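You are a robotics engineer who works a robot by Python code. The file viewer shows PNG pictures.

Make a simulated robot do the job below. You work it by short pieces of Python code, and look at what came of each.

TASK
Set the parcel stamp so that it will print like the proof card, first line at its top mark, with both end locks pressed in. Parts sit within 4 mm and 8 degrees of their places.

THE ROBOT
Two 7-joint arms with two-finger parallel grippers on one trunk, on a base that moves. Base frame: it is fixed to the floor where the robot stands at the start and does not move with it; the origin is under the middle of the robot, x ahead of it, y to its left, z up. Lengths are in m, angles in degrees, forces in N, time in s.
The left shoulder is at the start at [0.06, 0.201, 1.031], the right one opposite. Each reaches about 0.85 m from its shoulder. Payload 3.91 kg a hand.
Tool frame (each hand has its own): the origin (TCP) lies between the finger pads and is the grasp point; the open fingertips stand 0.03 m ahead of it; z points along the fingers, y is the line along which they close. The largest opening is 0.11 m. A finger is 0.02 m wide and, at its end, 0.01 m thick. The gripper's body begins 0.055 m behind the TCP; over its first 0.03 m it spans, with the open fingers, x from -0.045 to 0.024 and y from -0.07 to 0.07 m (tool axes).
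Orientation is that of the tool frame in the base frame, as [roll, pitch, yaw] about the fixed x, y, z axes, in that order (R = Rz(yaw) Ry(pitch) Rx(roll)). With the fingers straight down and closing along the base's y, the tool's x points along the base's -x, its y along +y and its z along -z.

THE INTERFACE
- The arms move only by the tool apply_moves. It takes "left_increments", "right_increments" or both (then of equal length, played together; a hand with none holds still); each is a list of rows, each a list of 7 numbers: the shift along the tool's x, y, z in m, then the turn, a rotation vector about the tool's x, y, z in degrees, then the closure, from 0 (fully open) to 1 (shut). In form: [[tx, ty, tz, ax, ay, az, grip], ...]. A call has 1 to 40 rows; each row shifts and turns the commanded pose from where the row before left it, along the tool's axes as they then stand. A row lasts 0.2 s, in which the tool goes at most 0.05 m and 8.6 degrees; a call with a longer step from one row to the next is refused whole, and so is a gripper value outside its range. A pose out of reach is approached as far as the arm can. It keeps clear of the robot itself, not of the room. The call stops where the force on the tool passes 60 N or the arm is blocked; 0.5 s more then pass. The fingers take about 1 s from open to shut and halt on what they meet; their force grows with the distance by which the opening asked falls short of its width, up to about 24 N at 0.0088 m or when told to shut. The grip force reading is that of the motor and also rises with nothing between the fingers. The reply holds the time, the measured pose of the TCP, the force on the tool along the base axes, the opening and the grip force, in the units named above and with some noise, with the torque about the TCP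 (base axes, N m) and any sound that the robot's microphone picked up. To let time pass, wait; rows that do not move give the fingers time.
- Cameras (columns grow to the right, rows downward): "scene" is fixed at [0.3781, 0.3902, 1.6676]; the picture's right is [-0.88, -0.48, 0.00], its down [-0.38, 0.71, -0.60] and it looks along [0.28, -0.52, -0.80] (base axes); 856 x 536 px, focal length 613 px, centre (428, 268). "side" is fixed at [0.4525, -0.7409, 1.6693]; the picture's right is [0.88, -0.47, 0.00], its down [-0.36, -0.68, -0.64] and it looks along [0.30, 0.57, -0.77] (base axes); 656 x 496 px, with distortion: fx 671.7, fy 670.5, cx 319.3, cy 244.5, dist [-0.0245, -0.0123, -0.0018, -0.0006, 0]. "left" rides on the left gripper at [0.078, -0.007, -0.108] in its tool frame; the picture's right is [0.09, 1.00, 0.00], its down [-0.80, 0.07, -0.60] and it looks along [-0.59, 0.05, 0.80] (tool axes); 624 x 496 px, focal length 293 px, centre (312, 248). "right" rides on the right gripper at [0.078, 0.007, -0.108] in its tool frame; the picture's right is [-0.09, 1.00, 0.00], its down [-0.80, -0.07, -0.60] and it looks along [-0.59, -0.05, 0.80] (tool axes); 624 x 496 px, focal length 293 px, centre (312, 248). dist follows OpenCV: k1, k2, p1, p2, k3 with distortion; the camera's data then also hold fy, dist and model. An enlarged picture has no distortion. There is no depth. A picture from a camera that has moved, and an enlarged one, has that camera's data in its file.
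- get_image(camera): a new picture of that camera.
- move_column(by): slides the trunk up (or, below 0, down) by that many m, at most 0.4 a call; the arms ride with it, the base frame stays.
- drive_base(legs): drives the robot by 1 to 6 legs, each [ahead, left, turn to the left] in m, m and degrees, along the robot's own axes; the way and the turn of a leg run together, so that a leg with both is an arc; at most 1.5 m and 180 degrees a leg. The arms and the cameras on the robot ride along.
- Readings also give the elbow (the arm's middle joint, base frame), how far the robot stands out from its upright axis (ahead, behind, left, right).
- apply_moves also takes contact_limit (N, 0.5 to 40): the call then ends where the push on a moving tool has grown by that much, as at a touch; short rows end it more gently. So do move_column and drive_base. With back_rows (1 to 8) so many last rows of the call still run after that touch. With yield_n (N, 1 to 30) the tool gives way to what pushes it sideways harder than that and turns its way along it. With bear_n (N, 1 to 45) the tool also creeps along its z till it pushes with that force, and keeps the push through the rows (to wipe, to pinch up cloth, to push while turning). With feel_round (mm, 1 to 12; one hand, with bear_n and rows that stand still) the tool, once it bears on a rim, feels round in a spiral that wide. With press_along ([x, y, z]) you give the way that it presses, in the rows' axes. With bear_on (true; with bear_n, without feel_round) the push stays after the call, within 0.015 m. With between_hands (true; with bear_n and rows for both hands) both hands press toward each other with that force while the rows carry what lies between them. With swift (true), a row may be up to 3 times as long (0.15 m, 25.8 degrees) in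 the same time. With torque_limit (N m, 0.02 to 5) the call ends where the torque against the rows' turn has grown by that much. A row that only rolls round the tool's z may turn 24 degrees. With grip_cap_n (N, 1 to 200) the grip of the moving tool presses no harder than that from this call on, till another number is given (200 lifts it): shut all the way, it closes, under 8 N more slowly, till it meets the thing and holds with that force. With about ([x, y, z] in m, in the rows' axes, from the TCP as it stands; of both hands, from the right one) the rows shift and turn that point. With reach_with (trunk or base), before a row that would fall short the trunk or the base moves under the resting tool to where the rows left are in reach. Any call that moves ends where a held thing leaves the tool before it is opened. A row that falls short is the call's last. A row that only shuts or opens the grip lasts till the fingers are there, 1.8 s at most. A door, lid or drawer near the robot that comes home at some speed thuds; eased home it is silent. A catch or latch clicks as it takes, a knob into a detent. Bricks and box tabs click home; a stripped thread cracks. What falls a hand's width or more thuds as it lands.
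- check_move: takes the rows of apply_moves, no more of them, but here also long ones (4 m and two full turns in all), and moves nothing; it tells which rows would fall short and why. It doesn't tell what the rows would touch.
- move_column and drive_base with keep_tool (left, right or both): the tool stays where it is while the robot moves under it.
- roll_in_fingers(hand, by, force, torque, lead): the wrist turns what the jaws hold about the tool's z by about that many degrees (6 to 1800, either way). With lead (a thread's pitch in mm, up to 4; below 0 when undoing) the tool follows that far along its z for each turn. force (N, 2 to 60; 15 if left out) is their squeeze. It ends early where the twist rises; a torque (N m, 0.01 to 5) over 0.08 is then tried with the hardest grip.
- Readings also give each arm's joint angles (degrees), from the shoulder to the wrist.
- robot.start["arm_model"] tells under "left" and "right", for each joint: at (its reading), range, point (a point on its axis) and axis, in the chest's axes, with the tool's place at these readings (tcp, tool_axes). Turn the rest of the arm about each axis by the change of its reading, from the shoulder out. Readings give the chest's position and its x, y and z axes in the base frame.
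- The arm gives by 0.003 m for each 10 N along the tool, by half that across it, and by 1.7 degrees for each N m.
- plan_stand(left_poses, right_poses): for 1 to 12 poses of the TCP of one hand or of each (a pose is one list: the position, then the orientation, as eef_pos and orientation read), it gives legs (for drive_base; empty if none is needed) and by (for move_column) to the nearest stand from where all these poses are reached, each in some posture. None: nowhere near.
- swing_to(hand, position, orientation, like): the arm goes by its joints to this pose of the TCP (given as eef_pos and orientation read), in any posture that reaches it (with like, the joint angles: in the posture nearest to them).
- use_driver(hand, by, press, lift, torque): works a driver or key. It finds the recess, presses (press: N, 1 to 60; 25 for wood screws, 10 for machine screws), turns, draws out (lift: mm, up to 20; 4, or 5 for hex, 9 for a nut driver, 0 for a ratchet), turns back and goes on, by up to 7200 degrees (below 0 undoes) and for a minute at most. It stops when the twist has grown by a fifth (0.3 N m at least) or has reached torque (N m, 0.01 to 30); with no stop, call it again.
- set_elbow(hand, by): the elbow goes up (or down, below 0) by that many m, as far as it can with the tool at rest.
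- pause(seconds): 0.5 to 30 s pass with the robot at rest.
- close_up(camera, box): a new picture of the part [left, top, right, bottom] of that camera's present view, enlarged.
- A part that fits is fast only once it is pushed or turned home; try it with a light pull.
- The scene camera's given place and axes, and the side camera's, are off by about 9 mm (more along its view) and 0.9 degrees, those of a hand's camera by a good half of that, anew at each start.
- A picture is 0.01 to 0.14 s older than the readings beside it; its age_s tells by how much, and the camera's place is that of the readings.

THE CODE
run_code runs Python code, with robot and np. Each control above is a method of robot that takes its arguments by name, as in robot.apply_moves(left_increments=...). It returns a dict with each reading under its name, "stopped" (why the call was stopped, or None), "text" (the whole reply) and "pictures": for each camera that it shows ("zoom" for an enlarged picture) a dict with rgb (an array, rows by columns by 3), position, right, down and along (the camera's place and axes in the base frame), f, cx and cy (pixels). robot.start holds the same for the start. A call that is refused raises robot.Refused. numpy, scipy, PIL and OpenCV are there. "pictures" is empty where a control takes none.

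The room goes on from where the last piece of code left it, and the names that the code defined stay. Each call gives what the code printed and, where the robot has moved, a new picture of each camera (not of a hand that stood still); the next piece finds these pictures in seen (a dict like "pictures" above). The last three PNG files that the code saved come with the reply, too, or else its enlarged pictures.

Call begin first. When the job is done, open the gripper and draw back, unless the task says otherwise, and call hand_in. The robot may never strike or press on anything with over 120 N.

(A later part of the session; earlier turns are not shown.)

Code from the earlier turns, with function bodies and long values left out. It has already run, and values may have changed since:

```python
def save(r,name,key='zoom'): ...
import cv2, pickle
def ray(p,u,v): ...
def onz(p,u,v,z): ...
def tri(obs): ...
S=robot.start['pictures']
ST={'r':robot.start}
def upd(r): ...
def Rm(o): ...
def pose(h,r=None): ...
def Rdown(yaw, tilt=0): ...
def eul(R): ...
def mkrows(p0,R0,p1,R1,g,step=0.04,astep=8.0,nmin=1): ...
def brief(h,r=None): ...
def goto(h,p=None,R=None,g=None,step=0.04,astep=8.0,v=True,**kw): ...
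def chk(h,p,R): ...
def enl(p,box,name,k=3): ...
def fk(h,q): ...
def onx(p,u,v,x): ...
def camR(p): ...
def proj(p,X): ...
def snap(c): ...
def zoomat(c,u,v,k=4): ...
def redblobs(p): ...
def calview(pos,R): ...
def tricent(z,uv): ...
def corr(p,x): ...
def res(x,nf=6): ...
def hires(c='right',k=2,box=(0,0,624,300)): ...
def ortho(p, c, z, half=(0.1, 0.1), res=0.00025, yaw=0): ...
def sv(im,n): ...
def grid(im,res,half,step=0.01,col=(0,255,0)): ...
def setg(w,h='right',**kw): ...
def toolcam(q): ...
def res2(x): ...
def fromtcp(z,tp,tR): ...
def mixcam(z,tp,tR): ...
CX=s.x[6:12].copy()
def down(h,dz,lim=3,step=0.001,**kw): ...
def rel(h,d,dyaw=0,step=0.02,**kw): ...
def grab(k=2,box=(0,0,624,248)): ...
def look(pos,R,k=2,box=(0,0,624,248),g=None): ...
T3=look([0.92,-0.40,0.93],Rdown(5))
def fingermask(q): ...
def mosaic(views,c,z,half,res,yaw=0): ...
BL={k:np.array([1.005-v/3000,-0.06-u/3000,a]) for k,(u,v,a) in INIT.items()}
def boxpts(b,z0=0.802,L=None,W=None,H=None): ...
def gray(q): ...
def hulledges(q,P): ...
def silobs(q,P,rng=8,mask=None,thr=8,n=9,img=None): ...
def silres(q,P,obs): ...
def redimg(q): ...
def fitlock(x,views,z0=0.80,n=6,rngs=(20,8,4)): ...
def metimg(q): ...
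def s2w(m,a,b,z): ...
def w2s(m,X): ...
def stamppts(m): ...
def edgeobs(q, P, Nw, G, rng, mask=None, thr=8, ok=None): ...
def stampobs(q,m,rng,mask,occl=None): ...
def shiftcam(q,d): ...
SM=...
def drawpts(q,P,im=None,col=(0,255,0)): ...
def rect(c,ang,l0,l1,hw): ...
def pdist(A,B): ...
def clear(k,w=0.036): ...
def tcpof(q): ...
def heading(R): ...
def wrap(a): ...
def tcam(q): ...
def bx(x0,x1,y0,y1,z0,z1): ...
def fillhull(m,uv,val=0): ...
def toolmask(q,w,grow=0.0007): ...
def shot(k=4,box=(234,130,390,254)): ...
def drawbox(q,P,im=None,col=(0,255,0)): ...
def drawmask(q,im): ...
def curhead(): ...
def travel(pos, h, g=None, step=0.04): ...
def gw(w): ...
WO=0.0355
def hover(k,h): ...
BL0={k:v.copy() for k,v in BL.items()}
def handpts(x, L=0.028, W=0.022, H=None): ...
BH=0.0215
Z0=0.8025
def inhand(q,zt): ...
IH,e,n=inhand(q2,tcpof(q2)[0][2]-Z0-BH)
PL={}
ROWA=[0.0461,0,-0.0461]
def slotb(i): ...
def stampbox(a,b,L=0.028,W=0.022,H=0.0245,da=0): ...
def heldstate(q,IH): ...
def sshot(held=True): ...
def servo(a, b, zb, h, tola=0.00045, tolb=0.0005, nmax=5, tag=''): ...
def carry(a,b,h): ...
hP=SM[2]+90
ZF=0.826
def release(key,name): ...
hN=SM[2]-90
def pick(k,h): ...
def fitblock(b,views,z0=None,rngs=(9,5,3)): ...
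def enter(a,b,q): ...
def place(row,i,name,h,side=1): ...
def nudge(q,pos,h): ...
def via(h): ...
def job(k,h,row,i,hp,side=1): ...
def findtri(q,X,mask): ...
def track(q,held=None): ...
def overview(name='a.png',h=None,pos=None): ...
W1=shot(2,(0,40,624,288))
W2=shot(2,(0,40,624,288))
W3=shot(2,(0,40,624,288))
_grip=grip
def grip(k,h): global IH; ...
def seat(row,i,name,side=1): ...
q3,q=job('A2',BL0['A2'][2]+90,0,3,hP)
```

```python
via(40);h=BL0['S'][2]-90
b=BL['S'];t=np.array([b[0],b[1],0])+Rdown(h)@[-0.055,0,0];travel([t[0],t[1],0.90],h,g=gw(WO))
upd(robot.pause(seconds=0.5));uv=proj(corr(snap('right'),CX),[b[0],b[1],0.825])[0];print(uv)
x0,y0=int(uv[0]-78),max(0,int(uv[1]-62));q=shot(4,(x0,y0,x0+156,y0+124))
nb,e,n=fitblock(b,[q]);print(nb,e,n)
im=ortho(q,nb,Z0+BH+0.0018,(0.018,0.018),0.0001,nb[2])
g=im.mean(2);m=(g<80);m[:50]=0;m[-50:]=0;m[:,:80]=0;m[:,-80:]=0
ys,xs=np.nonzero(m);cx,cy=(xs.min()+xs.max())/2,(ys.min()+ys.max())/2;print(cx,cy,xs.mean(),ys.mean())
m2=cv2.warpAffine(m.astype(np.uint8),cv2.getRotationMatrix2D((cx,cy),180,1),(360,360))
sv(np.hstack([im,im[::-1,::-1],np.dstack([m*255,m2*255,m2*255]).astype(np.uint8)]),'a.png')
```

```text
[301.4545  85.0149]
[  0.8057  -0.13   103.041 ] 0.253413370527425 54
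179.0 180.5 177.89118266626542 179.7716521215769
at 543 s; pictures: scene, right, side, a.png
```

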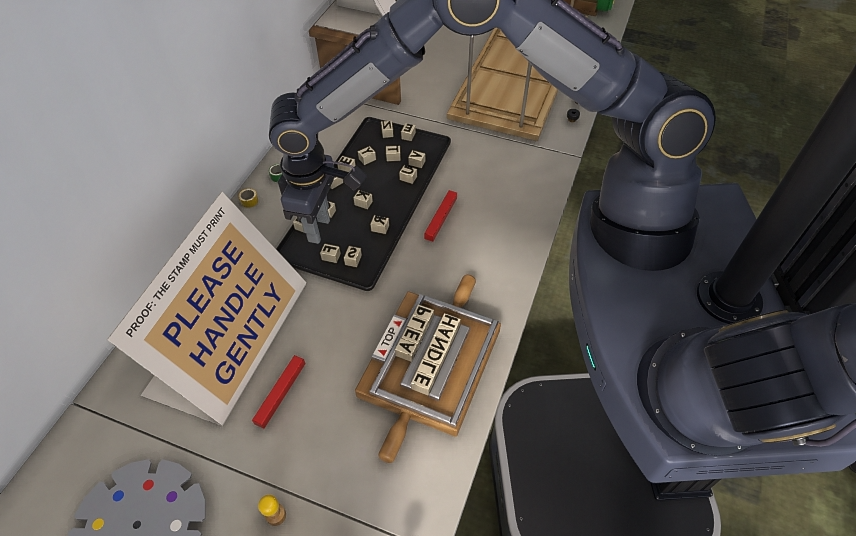

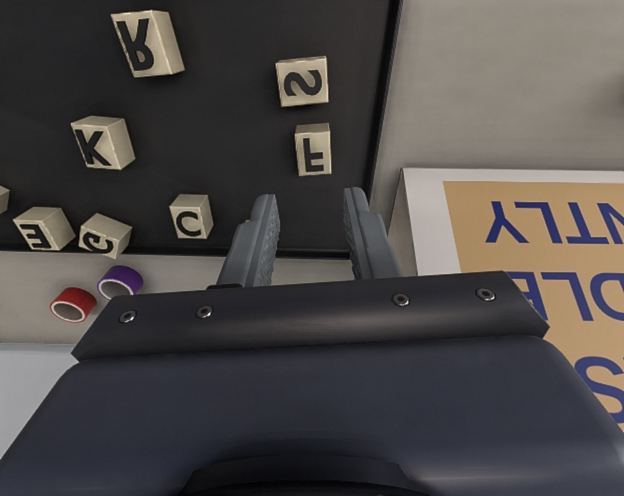

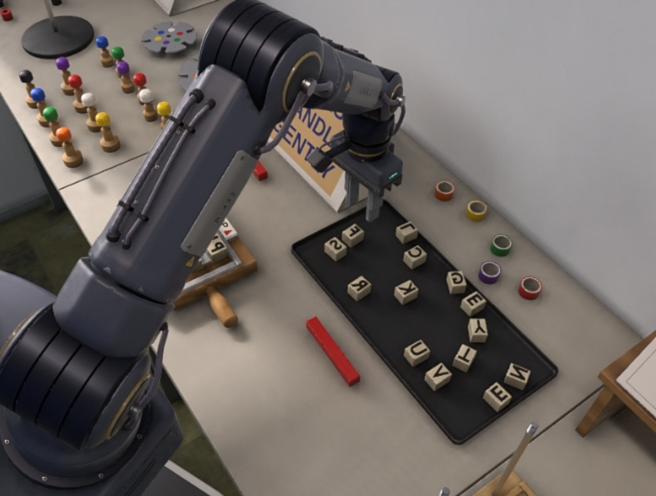

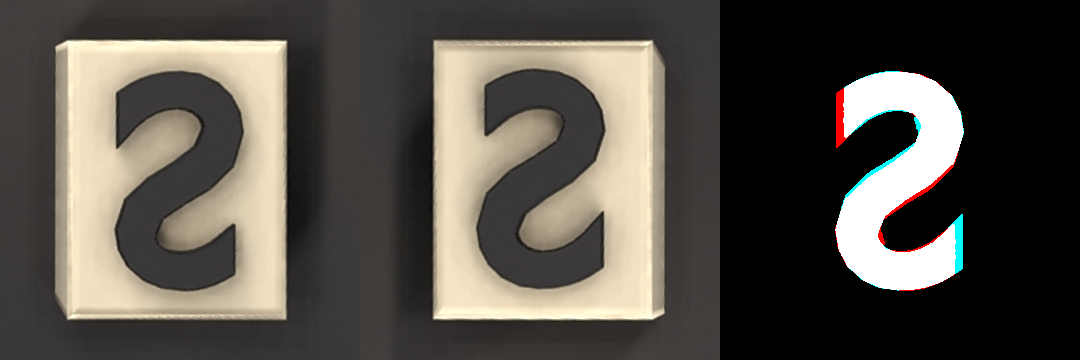

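```python
BL['S'][2]-=180;BL0['S'][2]-=180
q3=pick('S',BL0['S'][2]+90);via(50);q=place(0,4,'S',hP);sv(q['rgb'],'b.png')
q3,q=job('E4',BL0['E4'][2]+90,0,5,hP)
q=overview(pos=[0.595,-0.009,0.96]);brief('right')
```

```text
S fit [  0.8053  -0.1308 -77.2414] res 0.51 n 54 off x -1.23 y -0.52 dh 0.08 z 0.8654
S fit [  0.806   -0.1303 -77.4116] res 0.95 n 54 off x -1.18 y -0.75 dh -0.10 z 0.8665
S fit [  0.8054  -0.1302 -77.3211] res 0.69 n 54 off x 0.08 y -0.52 dh 0.00 z 0.8662
  S low res 1.03 n 54 off x 0.60 y -0.93 dh -0.68 z 0.8457
 held S 0.0269 [-0.24  0.   22.55] [-0.26  0.   22.63] 0.02 30
  over da 0.51 db -0.23 z 0.8407 dh -0.38 tilt 0.04 n 66 nb 21 tri 2 res 0.26 d [-0.3 -0.2 -0.6]
  over da 0.43 db -0.26 z 0.8409 dh 0.12 tilt 0.04 n 66 nb 21 tri 2 res 0.27 d [ 0.2 -0.1 -0.6]
  touch da 0.65 db -1.07 z 0.8336 [-0.8, -0.6, -0.6]
  touch da 0.24 db -1.07 z 0.8333 [0.3, -0.8, 0.0]
  touch da -0.54 db -1.39 z 0.8330 [-0.3, 0.3, 1.1]
  in da 0.27 db 3.67 z 0.8280 [0.4, 1.3, 0.2] n 52 nb 7 tri 1 res 0.27 d [-0.4  0.4  0.7]
  in da 0.03 db 0.46 z 0.8272 [-0.7, 0.4, -0.6] n 51 nb 5 tri 1 res 0.47 d [-0.3  0.   0.1]
  in da 0.22 db 0.80 z 0.8257 [0.1, 0.2, -0.5] n 49 nb 4 tri 1 res 0.47 d [ 0.7 -0.4 -0.3]
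released S (0, 4) [46.33 34.14] z 0.8257 F [0.2, 0.9, -0.4]
E4 fit [  0.8764  -0.4697 -80.2341] res 1.09 n 54 off x -0.70 y 1.52 dh -0.08 z 0.8672
E4 fit [  0.8752  -0.4701 -80.3149] res 0.77 n 54 off x 0.11 y 0.72 dh -0.04 z 0.8657
  E4 low res 0.99 n 54 off x -1.54 y -0.51 dh -0.12 z 0.8457
  E4 low res 0.99 n 54 off x 0.36 y 0.38 dh -0.11 z 0.8464
 held E4 0.0269 [-0.09  0.   23.41] [-0.12  0.   23.47] 0.01 30
  over da 0.44 db -0.19 z 0.8401 dh -0.12 tilt 0.09 n 54 nb 18 tri 1 res 0.25 d [0.5 0.2 0.3]
  in da -0.04 db 4.50 z 0.8279 [1.2, 0.6, -0.5] n 57 nb 21 tri 1 res 0.28 d [-0.3  0.3 -0.6]
  in da 0.21 db 0.58 z 0.8273 [-0.1, -0.3, -1.0] n 56 nb 19 tri 1 res 0.37 d [0.4 0.6 0.2]
  in da 0.25 db 0.51 z 0.8259 [-0.9, -0.4, -0.3] n 56 nb 19 tri 1 res 0.27 d [ 0.2 -0.3 -0.3]
released E4 (0, 5) [46.37 56.21] z 0.8259 F [-0.9, 0.4, -0.3]
n 120 nb 69 tri 2 res 0.20 d [-0.2  0.2  0.7]
right t 617.9 pos [0.5938, -0.0087, 0.9603] ori [180.0, -0.1, -175.7] F [-0.3, -0.4, 0.0] w 0.1091 gf 0.1 q [-45.3, 45.6, -20.1, 102.3, -4.3, 44.0, 59.7]
at 618 s; pictures: scene, right, side, b.png, a.png
```

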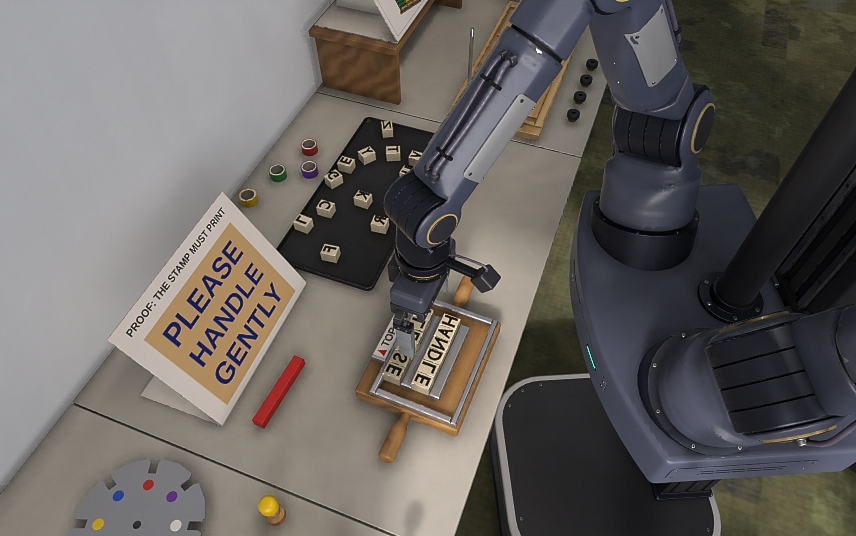

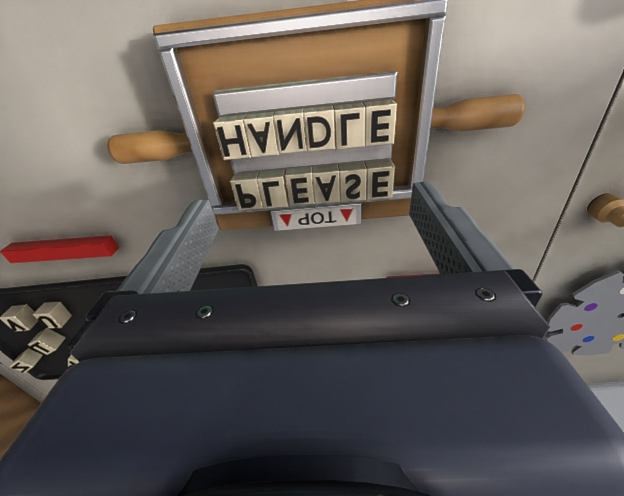

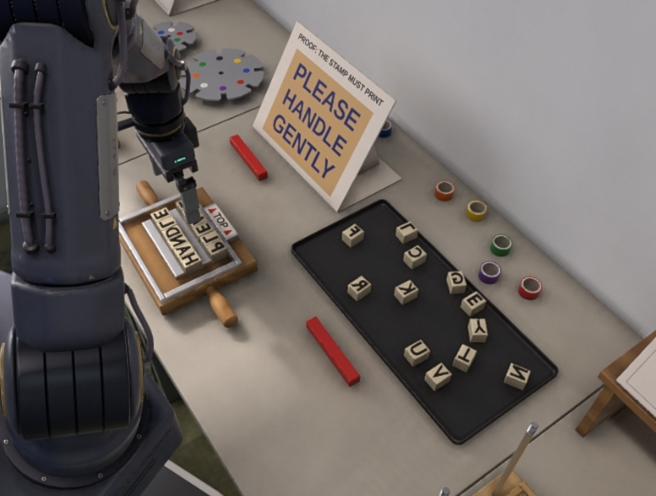

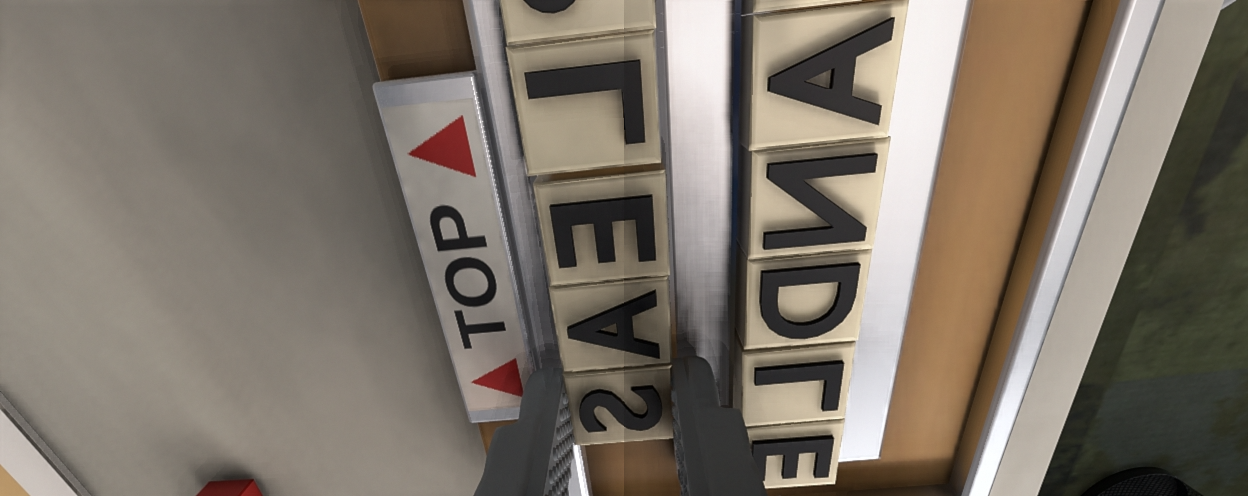

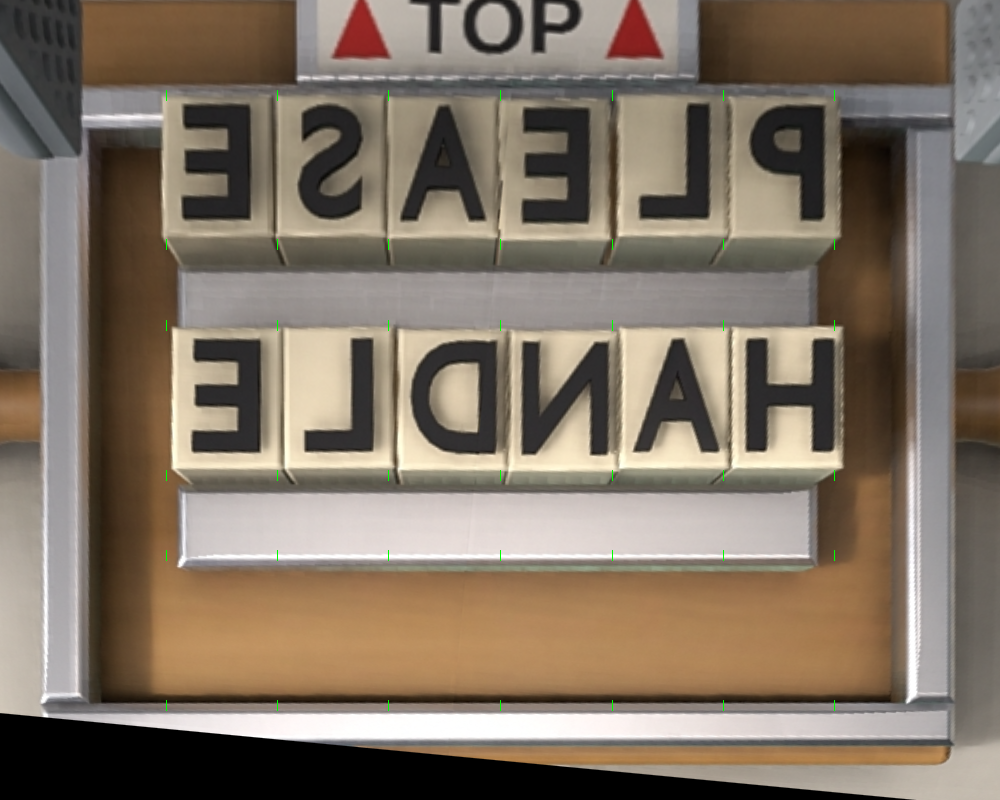

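```python
q3,q=job('E2',BL0['E2'][2]+90-360,2,1,hP);sv(q['rgb'],'a.png');brief('right')
q3,q=job('G',BL0['G'][2]-90,2,0,hN,side=-1);sv(q['rgb'],'b.png');brief('right')
```

```text
E2 fit [  0.9399  -0.325  185.4487] res 0.54 n 54 off x -2.49 y -0.45 dh -0.16 z 0.8676
E2 fit [  0.9399  -0.326  185.2244] res 0.80 n 54 off x -1.43 y -0.25 dh -0.07 z 0.8680
E2 fit [  0.9406  -0.326  185.2397] res 0.81 n 54 off x -0.02 y -0.37 dh 0.00 z 0.8651
  E2 low res 0.95 n 52 off x -0.24 y -0.13 dh 0.09 z 0.8473
  E2 low res 0.96 n 51 off x 0.05 y 0.10 dh -0.01 z 0.8459
 held E2 0.027 [-0.38  0.   22.96] [-0.45  0.   23.1 ] 0.29 30
  over da 0.24 db -0.86 z 0.8418 dh -0.11 tilt 0.26 n 48 nb 35 tri 1 res 0.24 d [ 0.2 -0.3 -0.4]
  over da 0.36 db -0.86 z 0.8399 dh -0.15 tilt 0.23 n 47 nb 36 tri 1 res 0.23 d [-0.3  0.  -0.2]
  over da 0.27 db 0.15 z 0.8398 dh -0.15 tilt 0.25 n 47 nb 36 tri 1 res 0.23 d [ 0.4 -0.3 -0.2]
  in da 0.19 db 0.34 z 0.8276 [-1.8, 0.3, 0.4] n 48 nb 35 tri 1 res 0.24 d [-0.3  0.1 -0.8]
  in da 0.22 db 0.37 z 0.8257 [-1.4, -0.7, 1.4] n 48 nb 36 tri 1 res 0.23 d [-0.6  0.1 -0.6]
released E2 (2, 1) [-45.9  -33.14] z 0.8257 F [-0.3, 0.6, 0.7]
right t 654.2 pos [0.5322, -0.0467, 0.906] ori [179.9, 0.1, -85.9] F [-0.3, 0.6, 0.7] w 0.0341 gf 0.0 q [-34.3, 46.5, -0.8, 116.8, -31.1, 31.8, -1.0] 
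G fit [ 0.9411 -0.2798 68.3409] res 0.74 n 54 off x -0.50 y 0.58 dh -1.69 z 0.8654
G fit [ 0.9416 -0.2797 68.2101] res 0.77 n 54 off x -0.38 y -0.22 dh -0.46 z 0.8678
  G low res 1.00 n 54 off x 0.19 y -0.54 dh -0.45 z 0.8462
 held G 0.0268 [ 0.47  0.   22.84] [ 0.42  0.   22.95] 0.06 30
  over da 0.67 db -0.28 z 0.8400 dh -0.07 tilt 0.23 n 36 nb 18 tri 1 res 0.24 d [ 0.2  0.1 -0. ]
  over da -0.12 db 0.43 z 0.8395 dh -0.07 tilt 0.16 n 36 nb 18 tri 1 res 0.24 d [ 0.1  0.2 -0.1]
  touch da 0.32 db 1.27 z 0.8329 [0.2, -0.8, -0.6]
  in da 0.21 db -3.21 z 0.8275 [0.6, 1.0, -0.6] n 40 nb 22 tri 1 res 0.24 d [-0.7 -1.1  0.4]
  in da -0.37 db -1.22 z 0.8265 [0.2, -0.2, 0.1] n 39 nb 21 tri 1 res 0.21 d [-0.6 -0.4  0.1]
  in da -0.27 db -0.04 z 0.8273 [-0.6, 0.0, 0.0] n 40 nb 21 tri 1 res 0.23 d [ 0.  -1.1 -0.8]
  in da -0.09 db -0.22 z 0.8257 [1.0, 0.4, 0.8] n 40 nb 21 tri 1 res 0.24 d [ 0.4 -0.7 -0.4]
released G (2, 0) [-46.31 -55.99] z 0.8257 F [-1.5, -0.8, -0.5]
right t 690.9 pos [0.5329, -0.0724, 0.907] ori [-179.8, 0.0, 94.5] F [-1.5, -0.8, -0.5] w 0.0341 gf 0.1 q [-63.0, 51.9, -37.6, 121.4, 27.2, 28.3, 125.1]
at 691 s; pictures: scene, right, side, a.png, b.png
```

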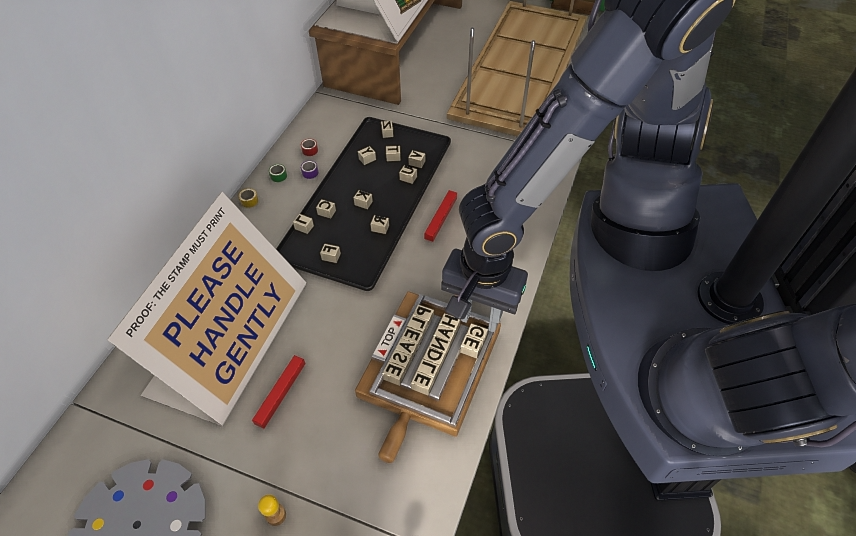

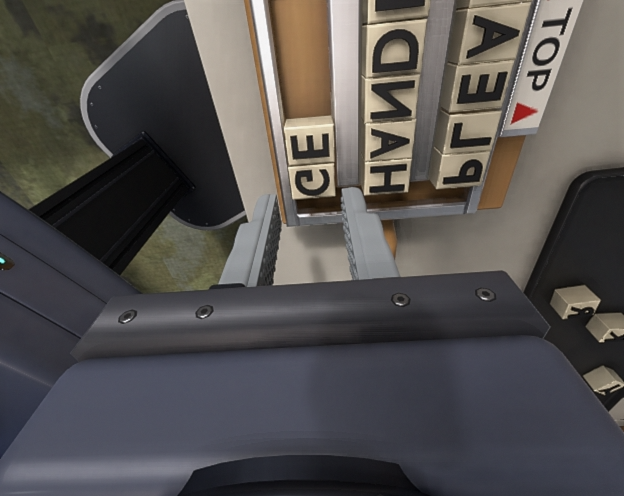

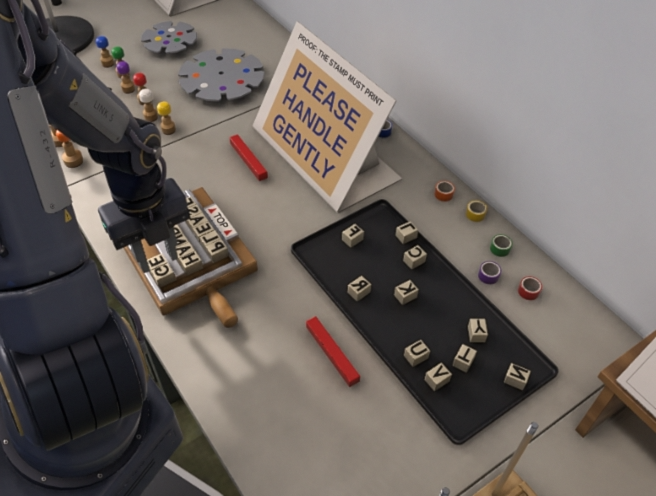

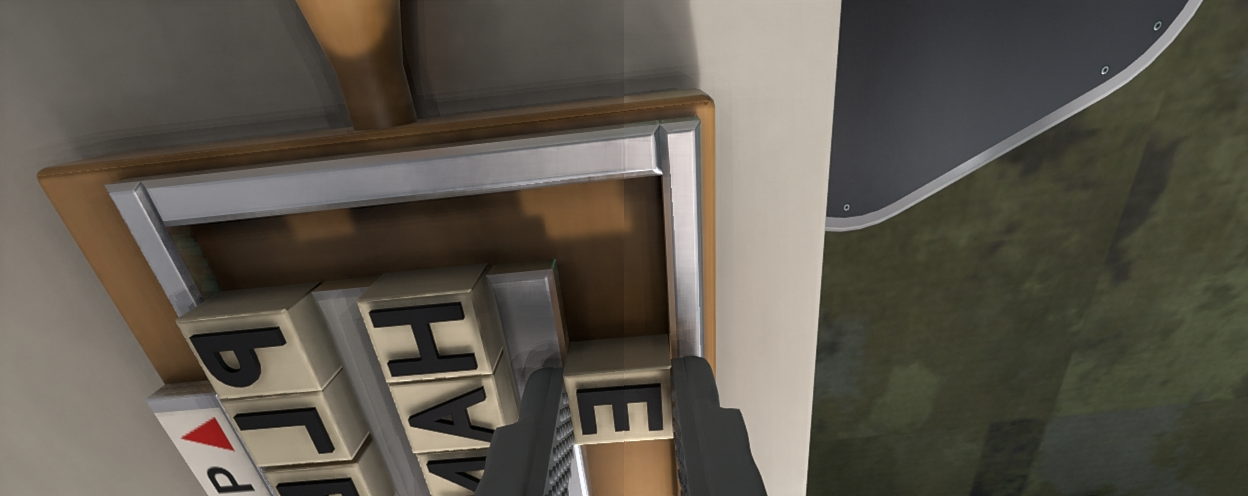

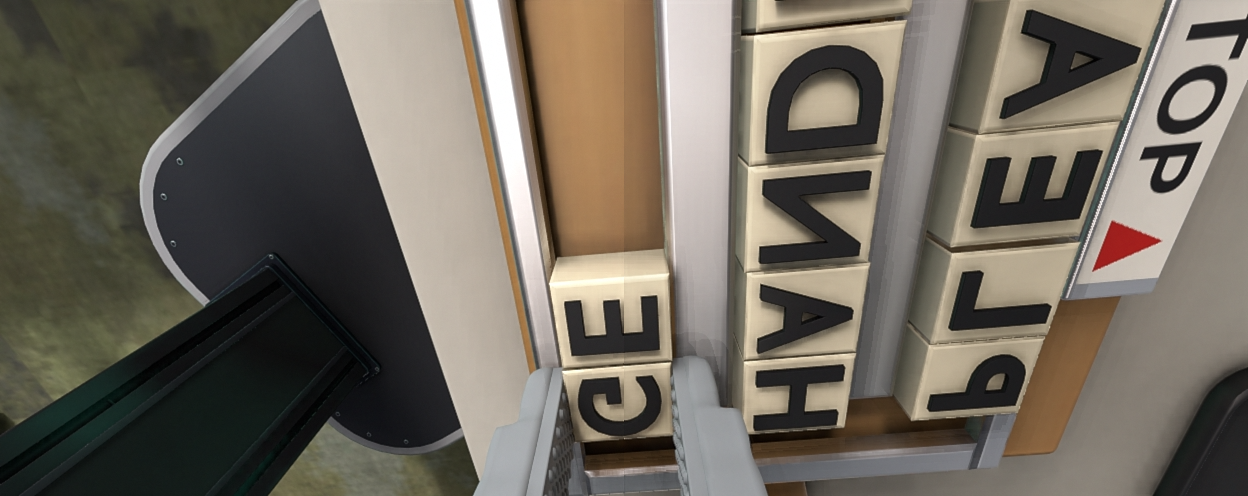

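```python
def symcheck(im):
    g=im.mean(2);m=(g<0.5*np.percentile(g[60:-60,90:-90],90));m[:52]=0;m[-52:]=0;m[:,:80]=0;m[:,-80:]=0
    ys,xs=np.nonzero(m);cx,cy=(xs.min()+xs.max())/2,(ys.min()+ys.max())/2;print(cx,cy,xs.mean(),ys.mean())
    m2=cv2.warpAffine(m.astype(np.uint8),cv2.getRotationMatrix2D((cx,cy),180,1),(360,360))
    return np.hstack([im,im[::-1,::-1],np.dstack([m*255,m2*255,m2*255]).astype(np.uint8)])
via(0);h=BL0['N2'][2]-90
b=BL['N2'];t=np.array([b[0],b[1],0])+Rdown(h)@[-0.06,-0.005,0];travel([t[0],t[1],0.93],h,g=gw(WO))
upd(robot.pause(seconds=0.5));uv=proj(corr(snap('right'),CX),[b[0],b[1],0.825])[0];print(uv)
x0,y0=int(uv[0]-78),max(0,int(uv[1]-62));q=shot(4,(x0,y0,x0+156,y0+124))
nb,e,n=fitblock(b,[q]);print(nb,e,n)
sv(symcheck(ortho(q,nb,Z0+BH+0.0018,(0.018,0.018),0.0001,nb[2])),'a.png')
```

```text
[309.9432  65.5987]
[  0.9196  -0.4563 124.8312] 0.5595523964968698 36
177.0 180.0 177.26798012379044 180.66328131810653
at 699 s; pictures: scene, right, side, a.png
```

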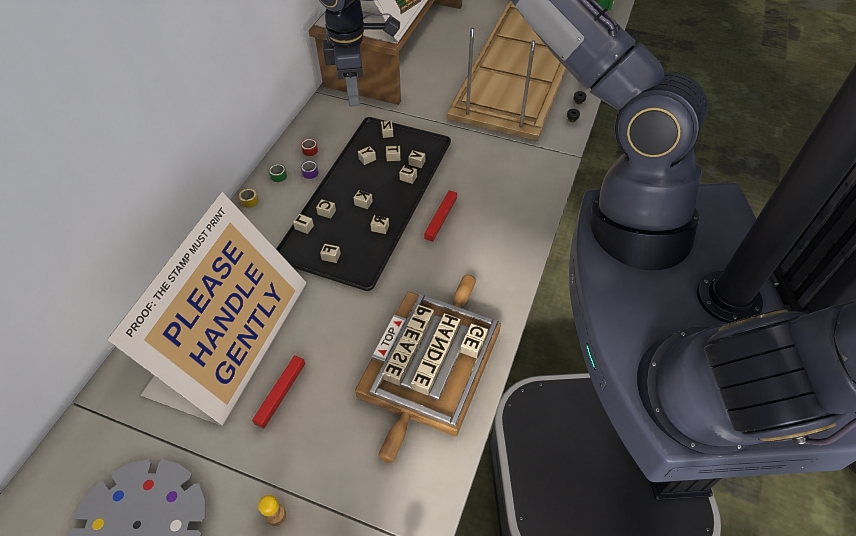

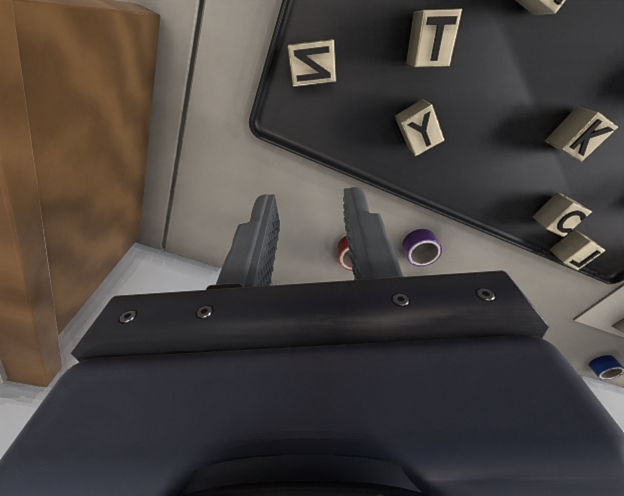

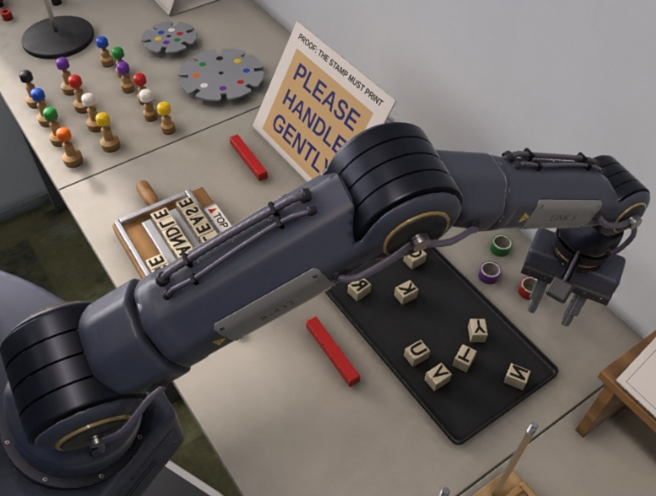

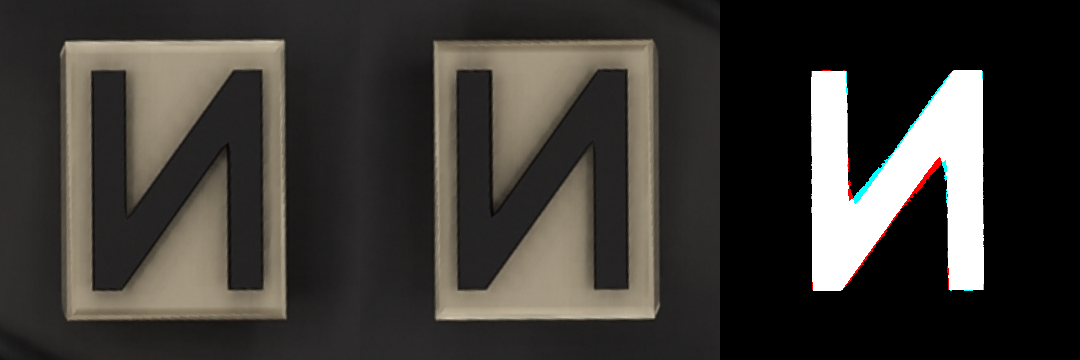

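```python
q3=pick('N2',BL0['N2'][2]-90);via(60);q=place(2,2,'N2',hP);sv(q['rgb'],'a.png')
q3,q=job('T',BL0['T'][2]+90,2,3,hP);sv(q['rgb'],'b.png');brief('right')
```

```text
N2 fit [  0.9207  -0.457  125.0229] res 0.99 n 54 off x -2.02 y 2.18 dh -0.08 z 0.8662
N2 fit [  0.9211  -0.4567 124.8896] res 1.03 n 54 off x -0.23 y 0.57 dh -0.19 z 0.8660
  N2 low res 1.20 n 54 off x -0.79 y 0.76 dh -0.21 z 0.8466
  N2 low res 1.00 n 54 off x -0.55 y -0.10 dh 0.39 z 0.8453
 held N2 0.0269 [-1.28  0.   22.39] [-1.29  0.   22.47] 0.2 30
  over da -0.38 db 0.07 z 0.8408 dh 0.01 tilt 0.11 n 36 nb 30 tri 1 res 0.26 d [ 0.   0.2 -0.4]
  touch da 0.74 db 0.26 z 0.8328 [-1.7, -0.3, 1.6]
  in da -0.01 db 5.49 z 0.8279 [0.5, 0.1, -0.5] n 35 nb 30 tri 1 res 0.26 d [ 0.  -0.2  0.1]
  in da -0.00 db 0.87 z 0.8272 [-0.3, 0.1, 0.3] n 40 nb 35 tri 1 res 0.26 d [ 0.5  0.  -0.3]
  in da -0.26 db -0.13 z 0.8270 [-0.1, -0.3, -0.4] n 37 nb 32 tri 1 res 0.27 d [ 0.2 -0.4 -0.2]
  in da -0.26 db 0.21 z 0.8255 [0.2, 0.0, -0.1] n 33 nb 29 tri 1 res 0.47 d [ 0.   0.7 -0.7]
released N2 (2, 2) [-46.33 -11.02] z 0.8256 F [-0.4, 0.5, 0.6]
T fit [   0.8725   -0.3985 -149.6277] res 0.76 n 54 off x -0.65 y -0.95 dh -0.38 z 0.8651
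T fit [   0.8713   -0.3967 -149.5772] res 0.44 n 54 off x -0.43 y 0.86 dh -0.36 z 0.8652
T fit [   0.8725   -0.3976 -149.698 ] res 0.80 n 54 off x -0.96 y -0.24 dh 0.03 z 0.8664
T fit [   0.8715   -0.3977 -149.6296] res 0.69 n 54 off x 0.16 y -0.16 dh 0.08 z 0.8664
  T low res 0.87 n 54 off x 1.15 y -0.16 dh 0.41 z 0.8459
  T low res 0.80 n 54 off x 0.28 y -0.15 dh 0.10 z 0.8465
 held T 0.0271 [ 0.06  0.   22.53] [ 0.02  0.   22.61] 0.02 30
  over da 0.80 db 0.63 z 0.8407 dh -0.09 tilt 0.14 n 6 nb 3 tri 2 res 0.58 d [-0.  -0.4 -0.3]
  over da 0.83 db 0.39 z 0.8398 dh -0.13 tilt 0.22 n 7 nb 3 tri 2 res 0.48 d [-0.7 -0.5 -0.2]
  over da 0.59 db 0.01 z 0.8406 dh -0.12 tilt 0.36 n 11 nb 7 tri 2 res 0.65 d [-0.6 -1.  -0.2]
  over da 0.07 db 0.82 z 0.8407 dh 0.37 tilt 0.15 n 8 nb 5 tri 2 res 0.57 d [-0.2  0.1  0.2]
  touch da -1.12 db -0.47 z 0.8336 [0.5, -0.2, -0.4]
  touch da 0.13 db -0.20 z 0.8323 [-1.1, -0.2, -1.7]
  in da -0.29 db 5.75 z 0.8279 [0.9, -0.2, -0.1] n 11 nb 8 tri 2 res 0.22 d [ 0.3 -1.  -0.3]
  in da -0.04 db 0.71 z 0.8274 [-2.5, 0.6, -0.4] n 13 nb 9 tri 2 res 0.21 d [ 0.1 -0.  -0.2]
  in da 0.02 db 0.54 z 0.8258 [-2.4, -0.4, 1.4] n 13 nb 9 tri 2 res 0.26 d [-0.1 -0.6 -0.2]
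released T (2, 3) [-46.09  11.61] z 0.8258 F [-0.6, 0.5, -0.2]
right t 777.6 pos [0.5309, -0.0, 0.9073] ori [-179.8, 0.0, -85.8] F [-0.6, 0.5, -0.2] w 0.0339 gf 0.0 q [-35.8, 51.2, 1.3, 107.9, -29.5, 36.6, -0.4]
at 778 s; pictures: scene, right, side, a.png, b.png
```

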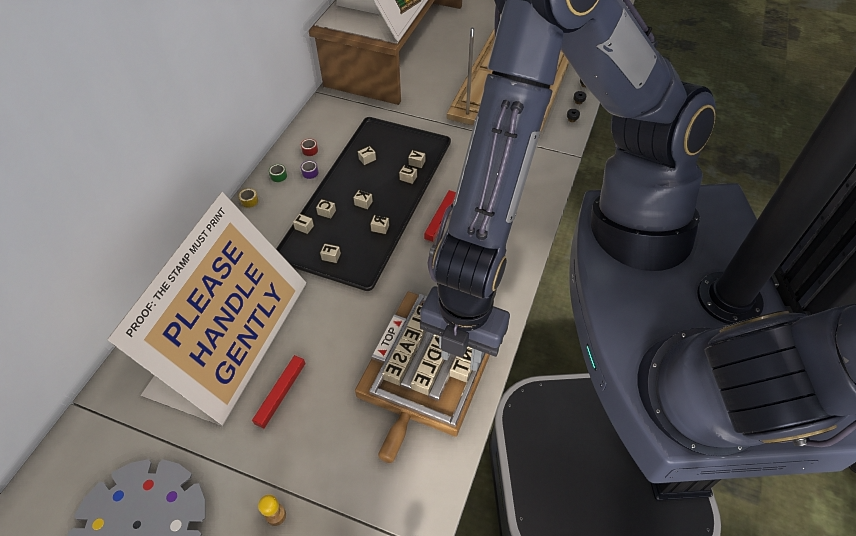

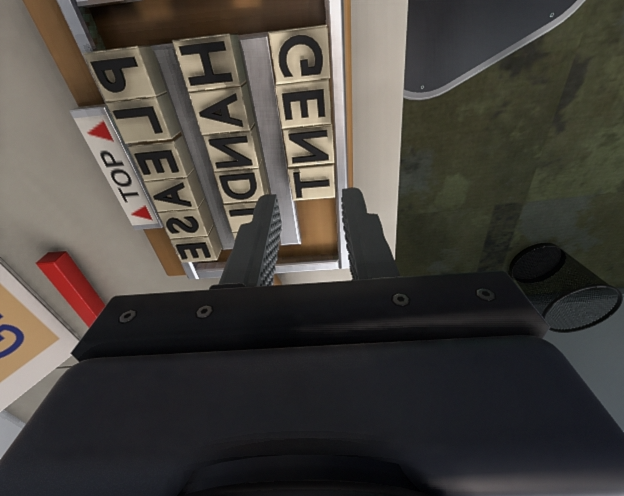

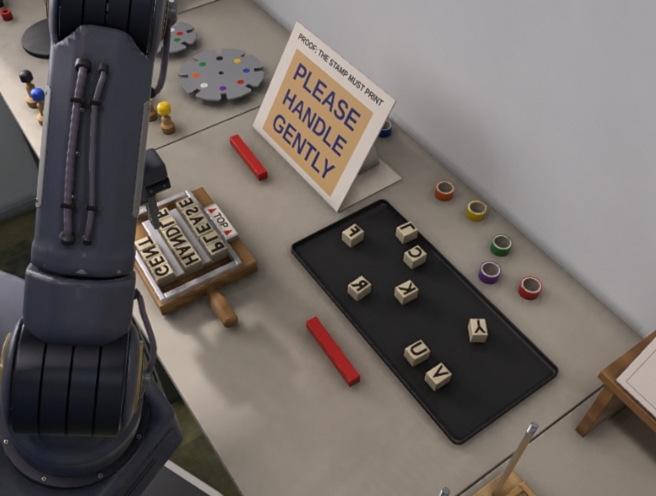

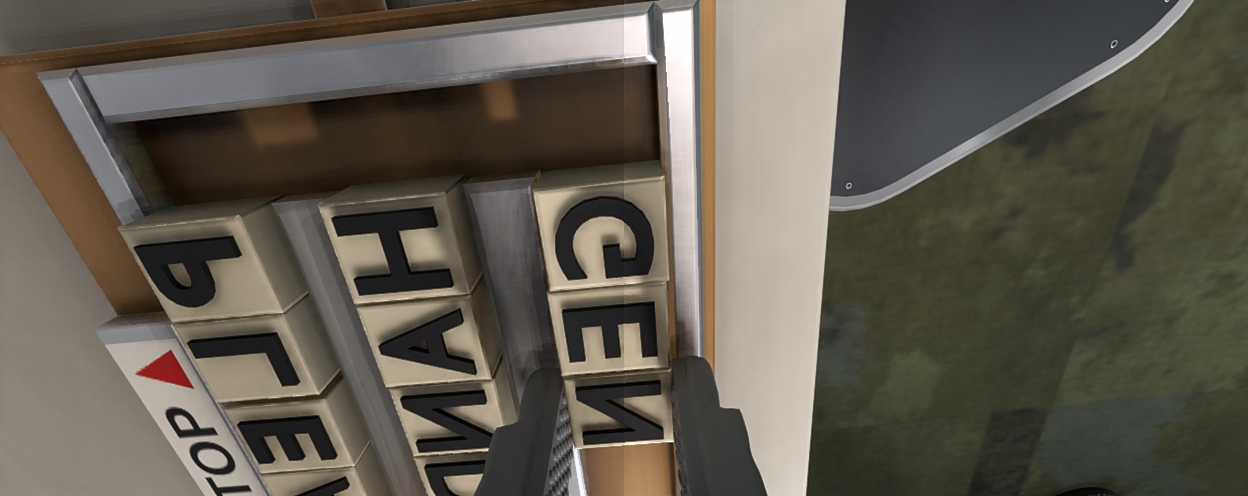

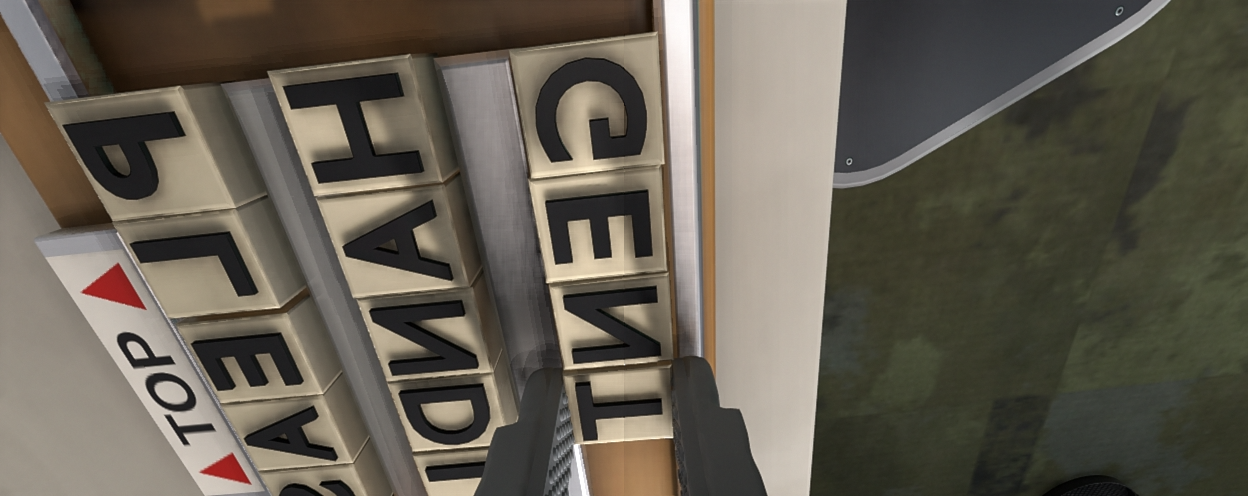

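```python
q3,q=job('L1',BL0['L1'][2]-90,2,4,hN);sv(q['rgb'],'b.png')
q3,q=job('Y',BL0['Y'][2]+90,2,5,hP);sv(q['rgb'],'c.png')
q=overview(pos=[0.595,-0.009,0.96]);brief('right')
```

```text
L1 fit [  0.9288  -0.154  181.6309] res 0.75 n 52 off x -1.77 y 1.42 dh -0.45 z 0.8665
L1 fit [  0.9286  -0.1539 181.7016] res 0.53 n 51 off x -0.60 y 0.47 dh 0.07 z 0.8666
  L1 low res 0.82 n 52 off x -0.61 y 1.13 dh 0.03 z 0.8479
  L1 low res 1.01 n 51 off x -0.71 y 0.85 dh -0.05 z 0.8467
  L1 low res 1.04 n 51 off x -0.25 y 0.43 dh -0.08 z 0.8462
 held L1 0.027 [-0.57  0.   22.83] [-0.62  0.   22.92] 0.22 30
  high da -1.61 db 1.60 z 0.8552 dh 0.21 tilt 0.23 n 44 nb 32 tri 2 res 0.25 d [-0.3  0.3 -0.6]
  high da -0.54 db 0.27 z 0.8569 dh 0.23 tilt 0.18 n 44 nb 32 tri 2 res 0.25 d [-0.   1.2 -0.4]
  over da -1.02 db -0.18 z 0.8405 dh 0.25 tilt 0.19 n 43 nb 33 tri 1 res 0.24 d [0.2 0.1 0. ]
  over da -0.59 db -0.05 z 0.8401 dh -0.27 tilt 0.32 n 44 nb 34 tri 1 res 0.24 d [-0.3  0.  -0.6]
  over da -0.42 db -1.26 z 0.8402 dh -0.28 tilt 0.27 n 42 nb 32 tri 1 res 0.25 d [0.3 0.  0.1]
  touch da -0.51 db -1.52 z 0.8329 [-0.3, -0.1, 0.3]
  in da -0.12 db 3.35 z 0.8283 [0.1, 0.4, -0.4] n 42 nb 33 tri 1 res 0.24 d [-0.8 -0.3 -0.3]
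  in da 0.00 db 0.98 z 0.8271 [-0.8, -0.5, -0.8] n 43 nb 34 tri 1 res 0.25 d [-0.9 -0.8 -0.3]
  in da 0.03 db 1.00 z 0.8271 [-0.1, 0.0, 0.7] n 42 nb 33 tri 1 res 0.25 d [-0.9 -0.8 -0.3]
  in da 0.12 db -0.18 z 0.8266 [0.8, -0.7, -0.7] n 41 nb 31 tri 1 res 0.24 d [-0.2 -0.1 -0.9]
  in da -0.20 db -0.57 z 0.8261 [-0.1, -0.8, -0.8] n 40 nb 30 tri 1 res 0.26 d [-0.2 -0.1 -0.9]
released L1 (2, 4) [-46.3   32.79] z 0.8261 F [-0.1, 0.0, 0.1]
Y fit [   0.9167   -0.3684 -118.5481] res 0.55 n 54 off x 0.34 y -1.29 dh -0.56 z 0.8634
Y fit [   0.9172   -0.3679 -118.5374] res 0.61 n 54 off x 0.15 y -1.13 dh -0.08 z 0.8665
Y fit [   0.9171   -0.3675 -118.5236] res 0.44 n 54 off x -0.32 y -0.12 dh -0.06 z 0.8656
  Y low res 0.74 n 54 off x -0.82 y -0.57 dh 0.18 z 0.8480
  Y low res 0.77 n 54 off x -1.20 y -0.39 dh 0.27 z 0.8467
  Y low res 0.83 n 54 off x 0.43 y 0.53 dh 0.31 z 0.8457
 held Y 0.0271 [-0.31  0.   22.92] [-0.36  0.   23.04] 0.24 30
  over da 1.05 db 0.28 z 0.8419 dh 0.15 tilt 0.22 n 13 nb 13 tri 2 res 0.01 d [-0.1 -0.1  0.1]
  over da 0.77 db -0.34 z 0.8412 dh -0.23 tilt 0.07 n 13 nb 13 tri 2 res 0.22 d [-0.8  0.1  0.2]
  over da 0.18 db -0.53 z 0.8405 dh -0.20 tilt 0.06 n 13 nb 13 tri 1 res 0.25 d [-1.1 -0.3 -0.7]
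  touch da 0.68 db -0.85 z 0.8339 [-0.5, 0.2, -0.7]
  in da -0.31 db 3.50 z 0.8282 [0.5, -0.9, 0.1] n 14 nb 14 tri 1 res 0.22 d [ 0.3  0.4 -0.1]
  in da 0.13 db 1.22 z 0.8265 [-1.0, 0.7, -0.1] n 16 nb 16 tri 1 res 0.12 d [-0.4  0.8 -0.1]
  in da 0.08 db 0.27 z 0.8269 [-1.1, 0.6, -0.6] n 17 nb 17 tri 1 res 0.26 d [ 0.1  0.1 -0.3]
  in da -0.41 db -0.53 z 0.8262 [0.1, -0.2, 0.7] n 17 nb 17 tri 1 res 0.24 d [-0.2 -0.1 -0.4]
released Y (2, 5) [-46.5   55.13] z 0.8261 F [0.2, -0.6, 0.7]
n 73 nb 70 tri 2 res 0.03 d [-0.1  0.2 -0.2]
right t 865.6 pos [0.5978, -0.0077, 0.9593] ori [-179.8, -0.3, -175.9] F [0.3, -0.6, 0.8] w 0.1097 gf 0.0 q [-44.6, 46.2, -20.0, 101.7, -4.2, 44.1, 59.1]
at 866 s; pictures: scene, right, side, b.png, c.png, a.png
```

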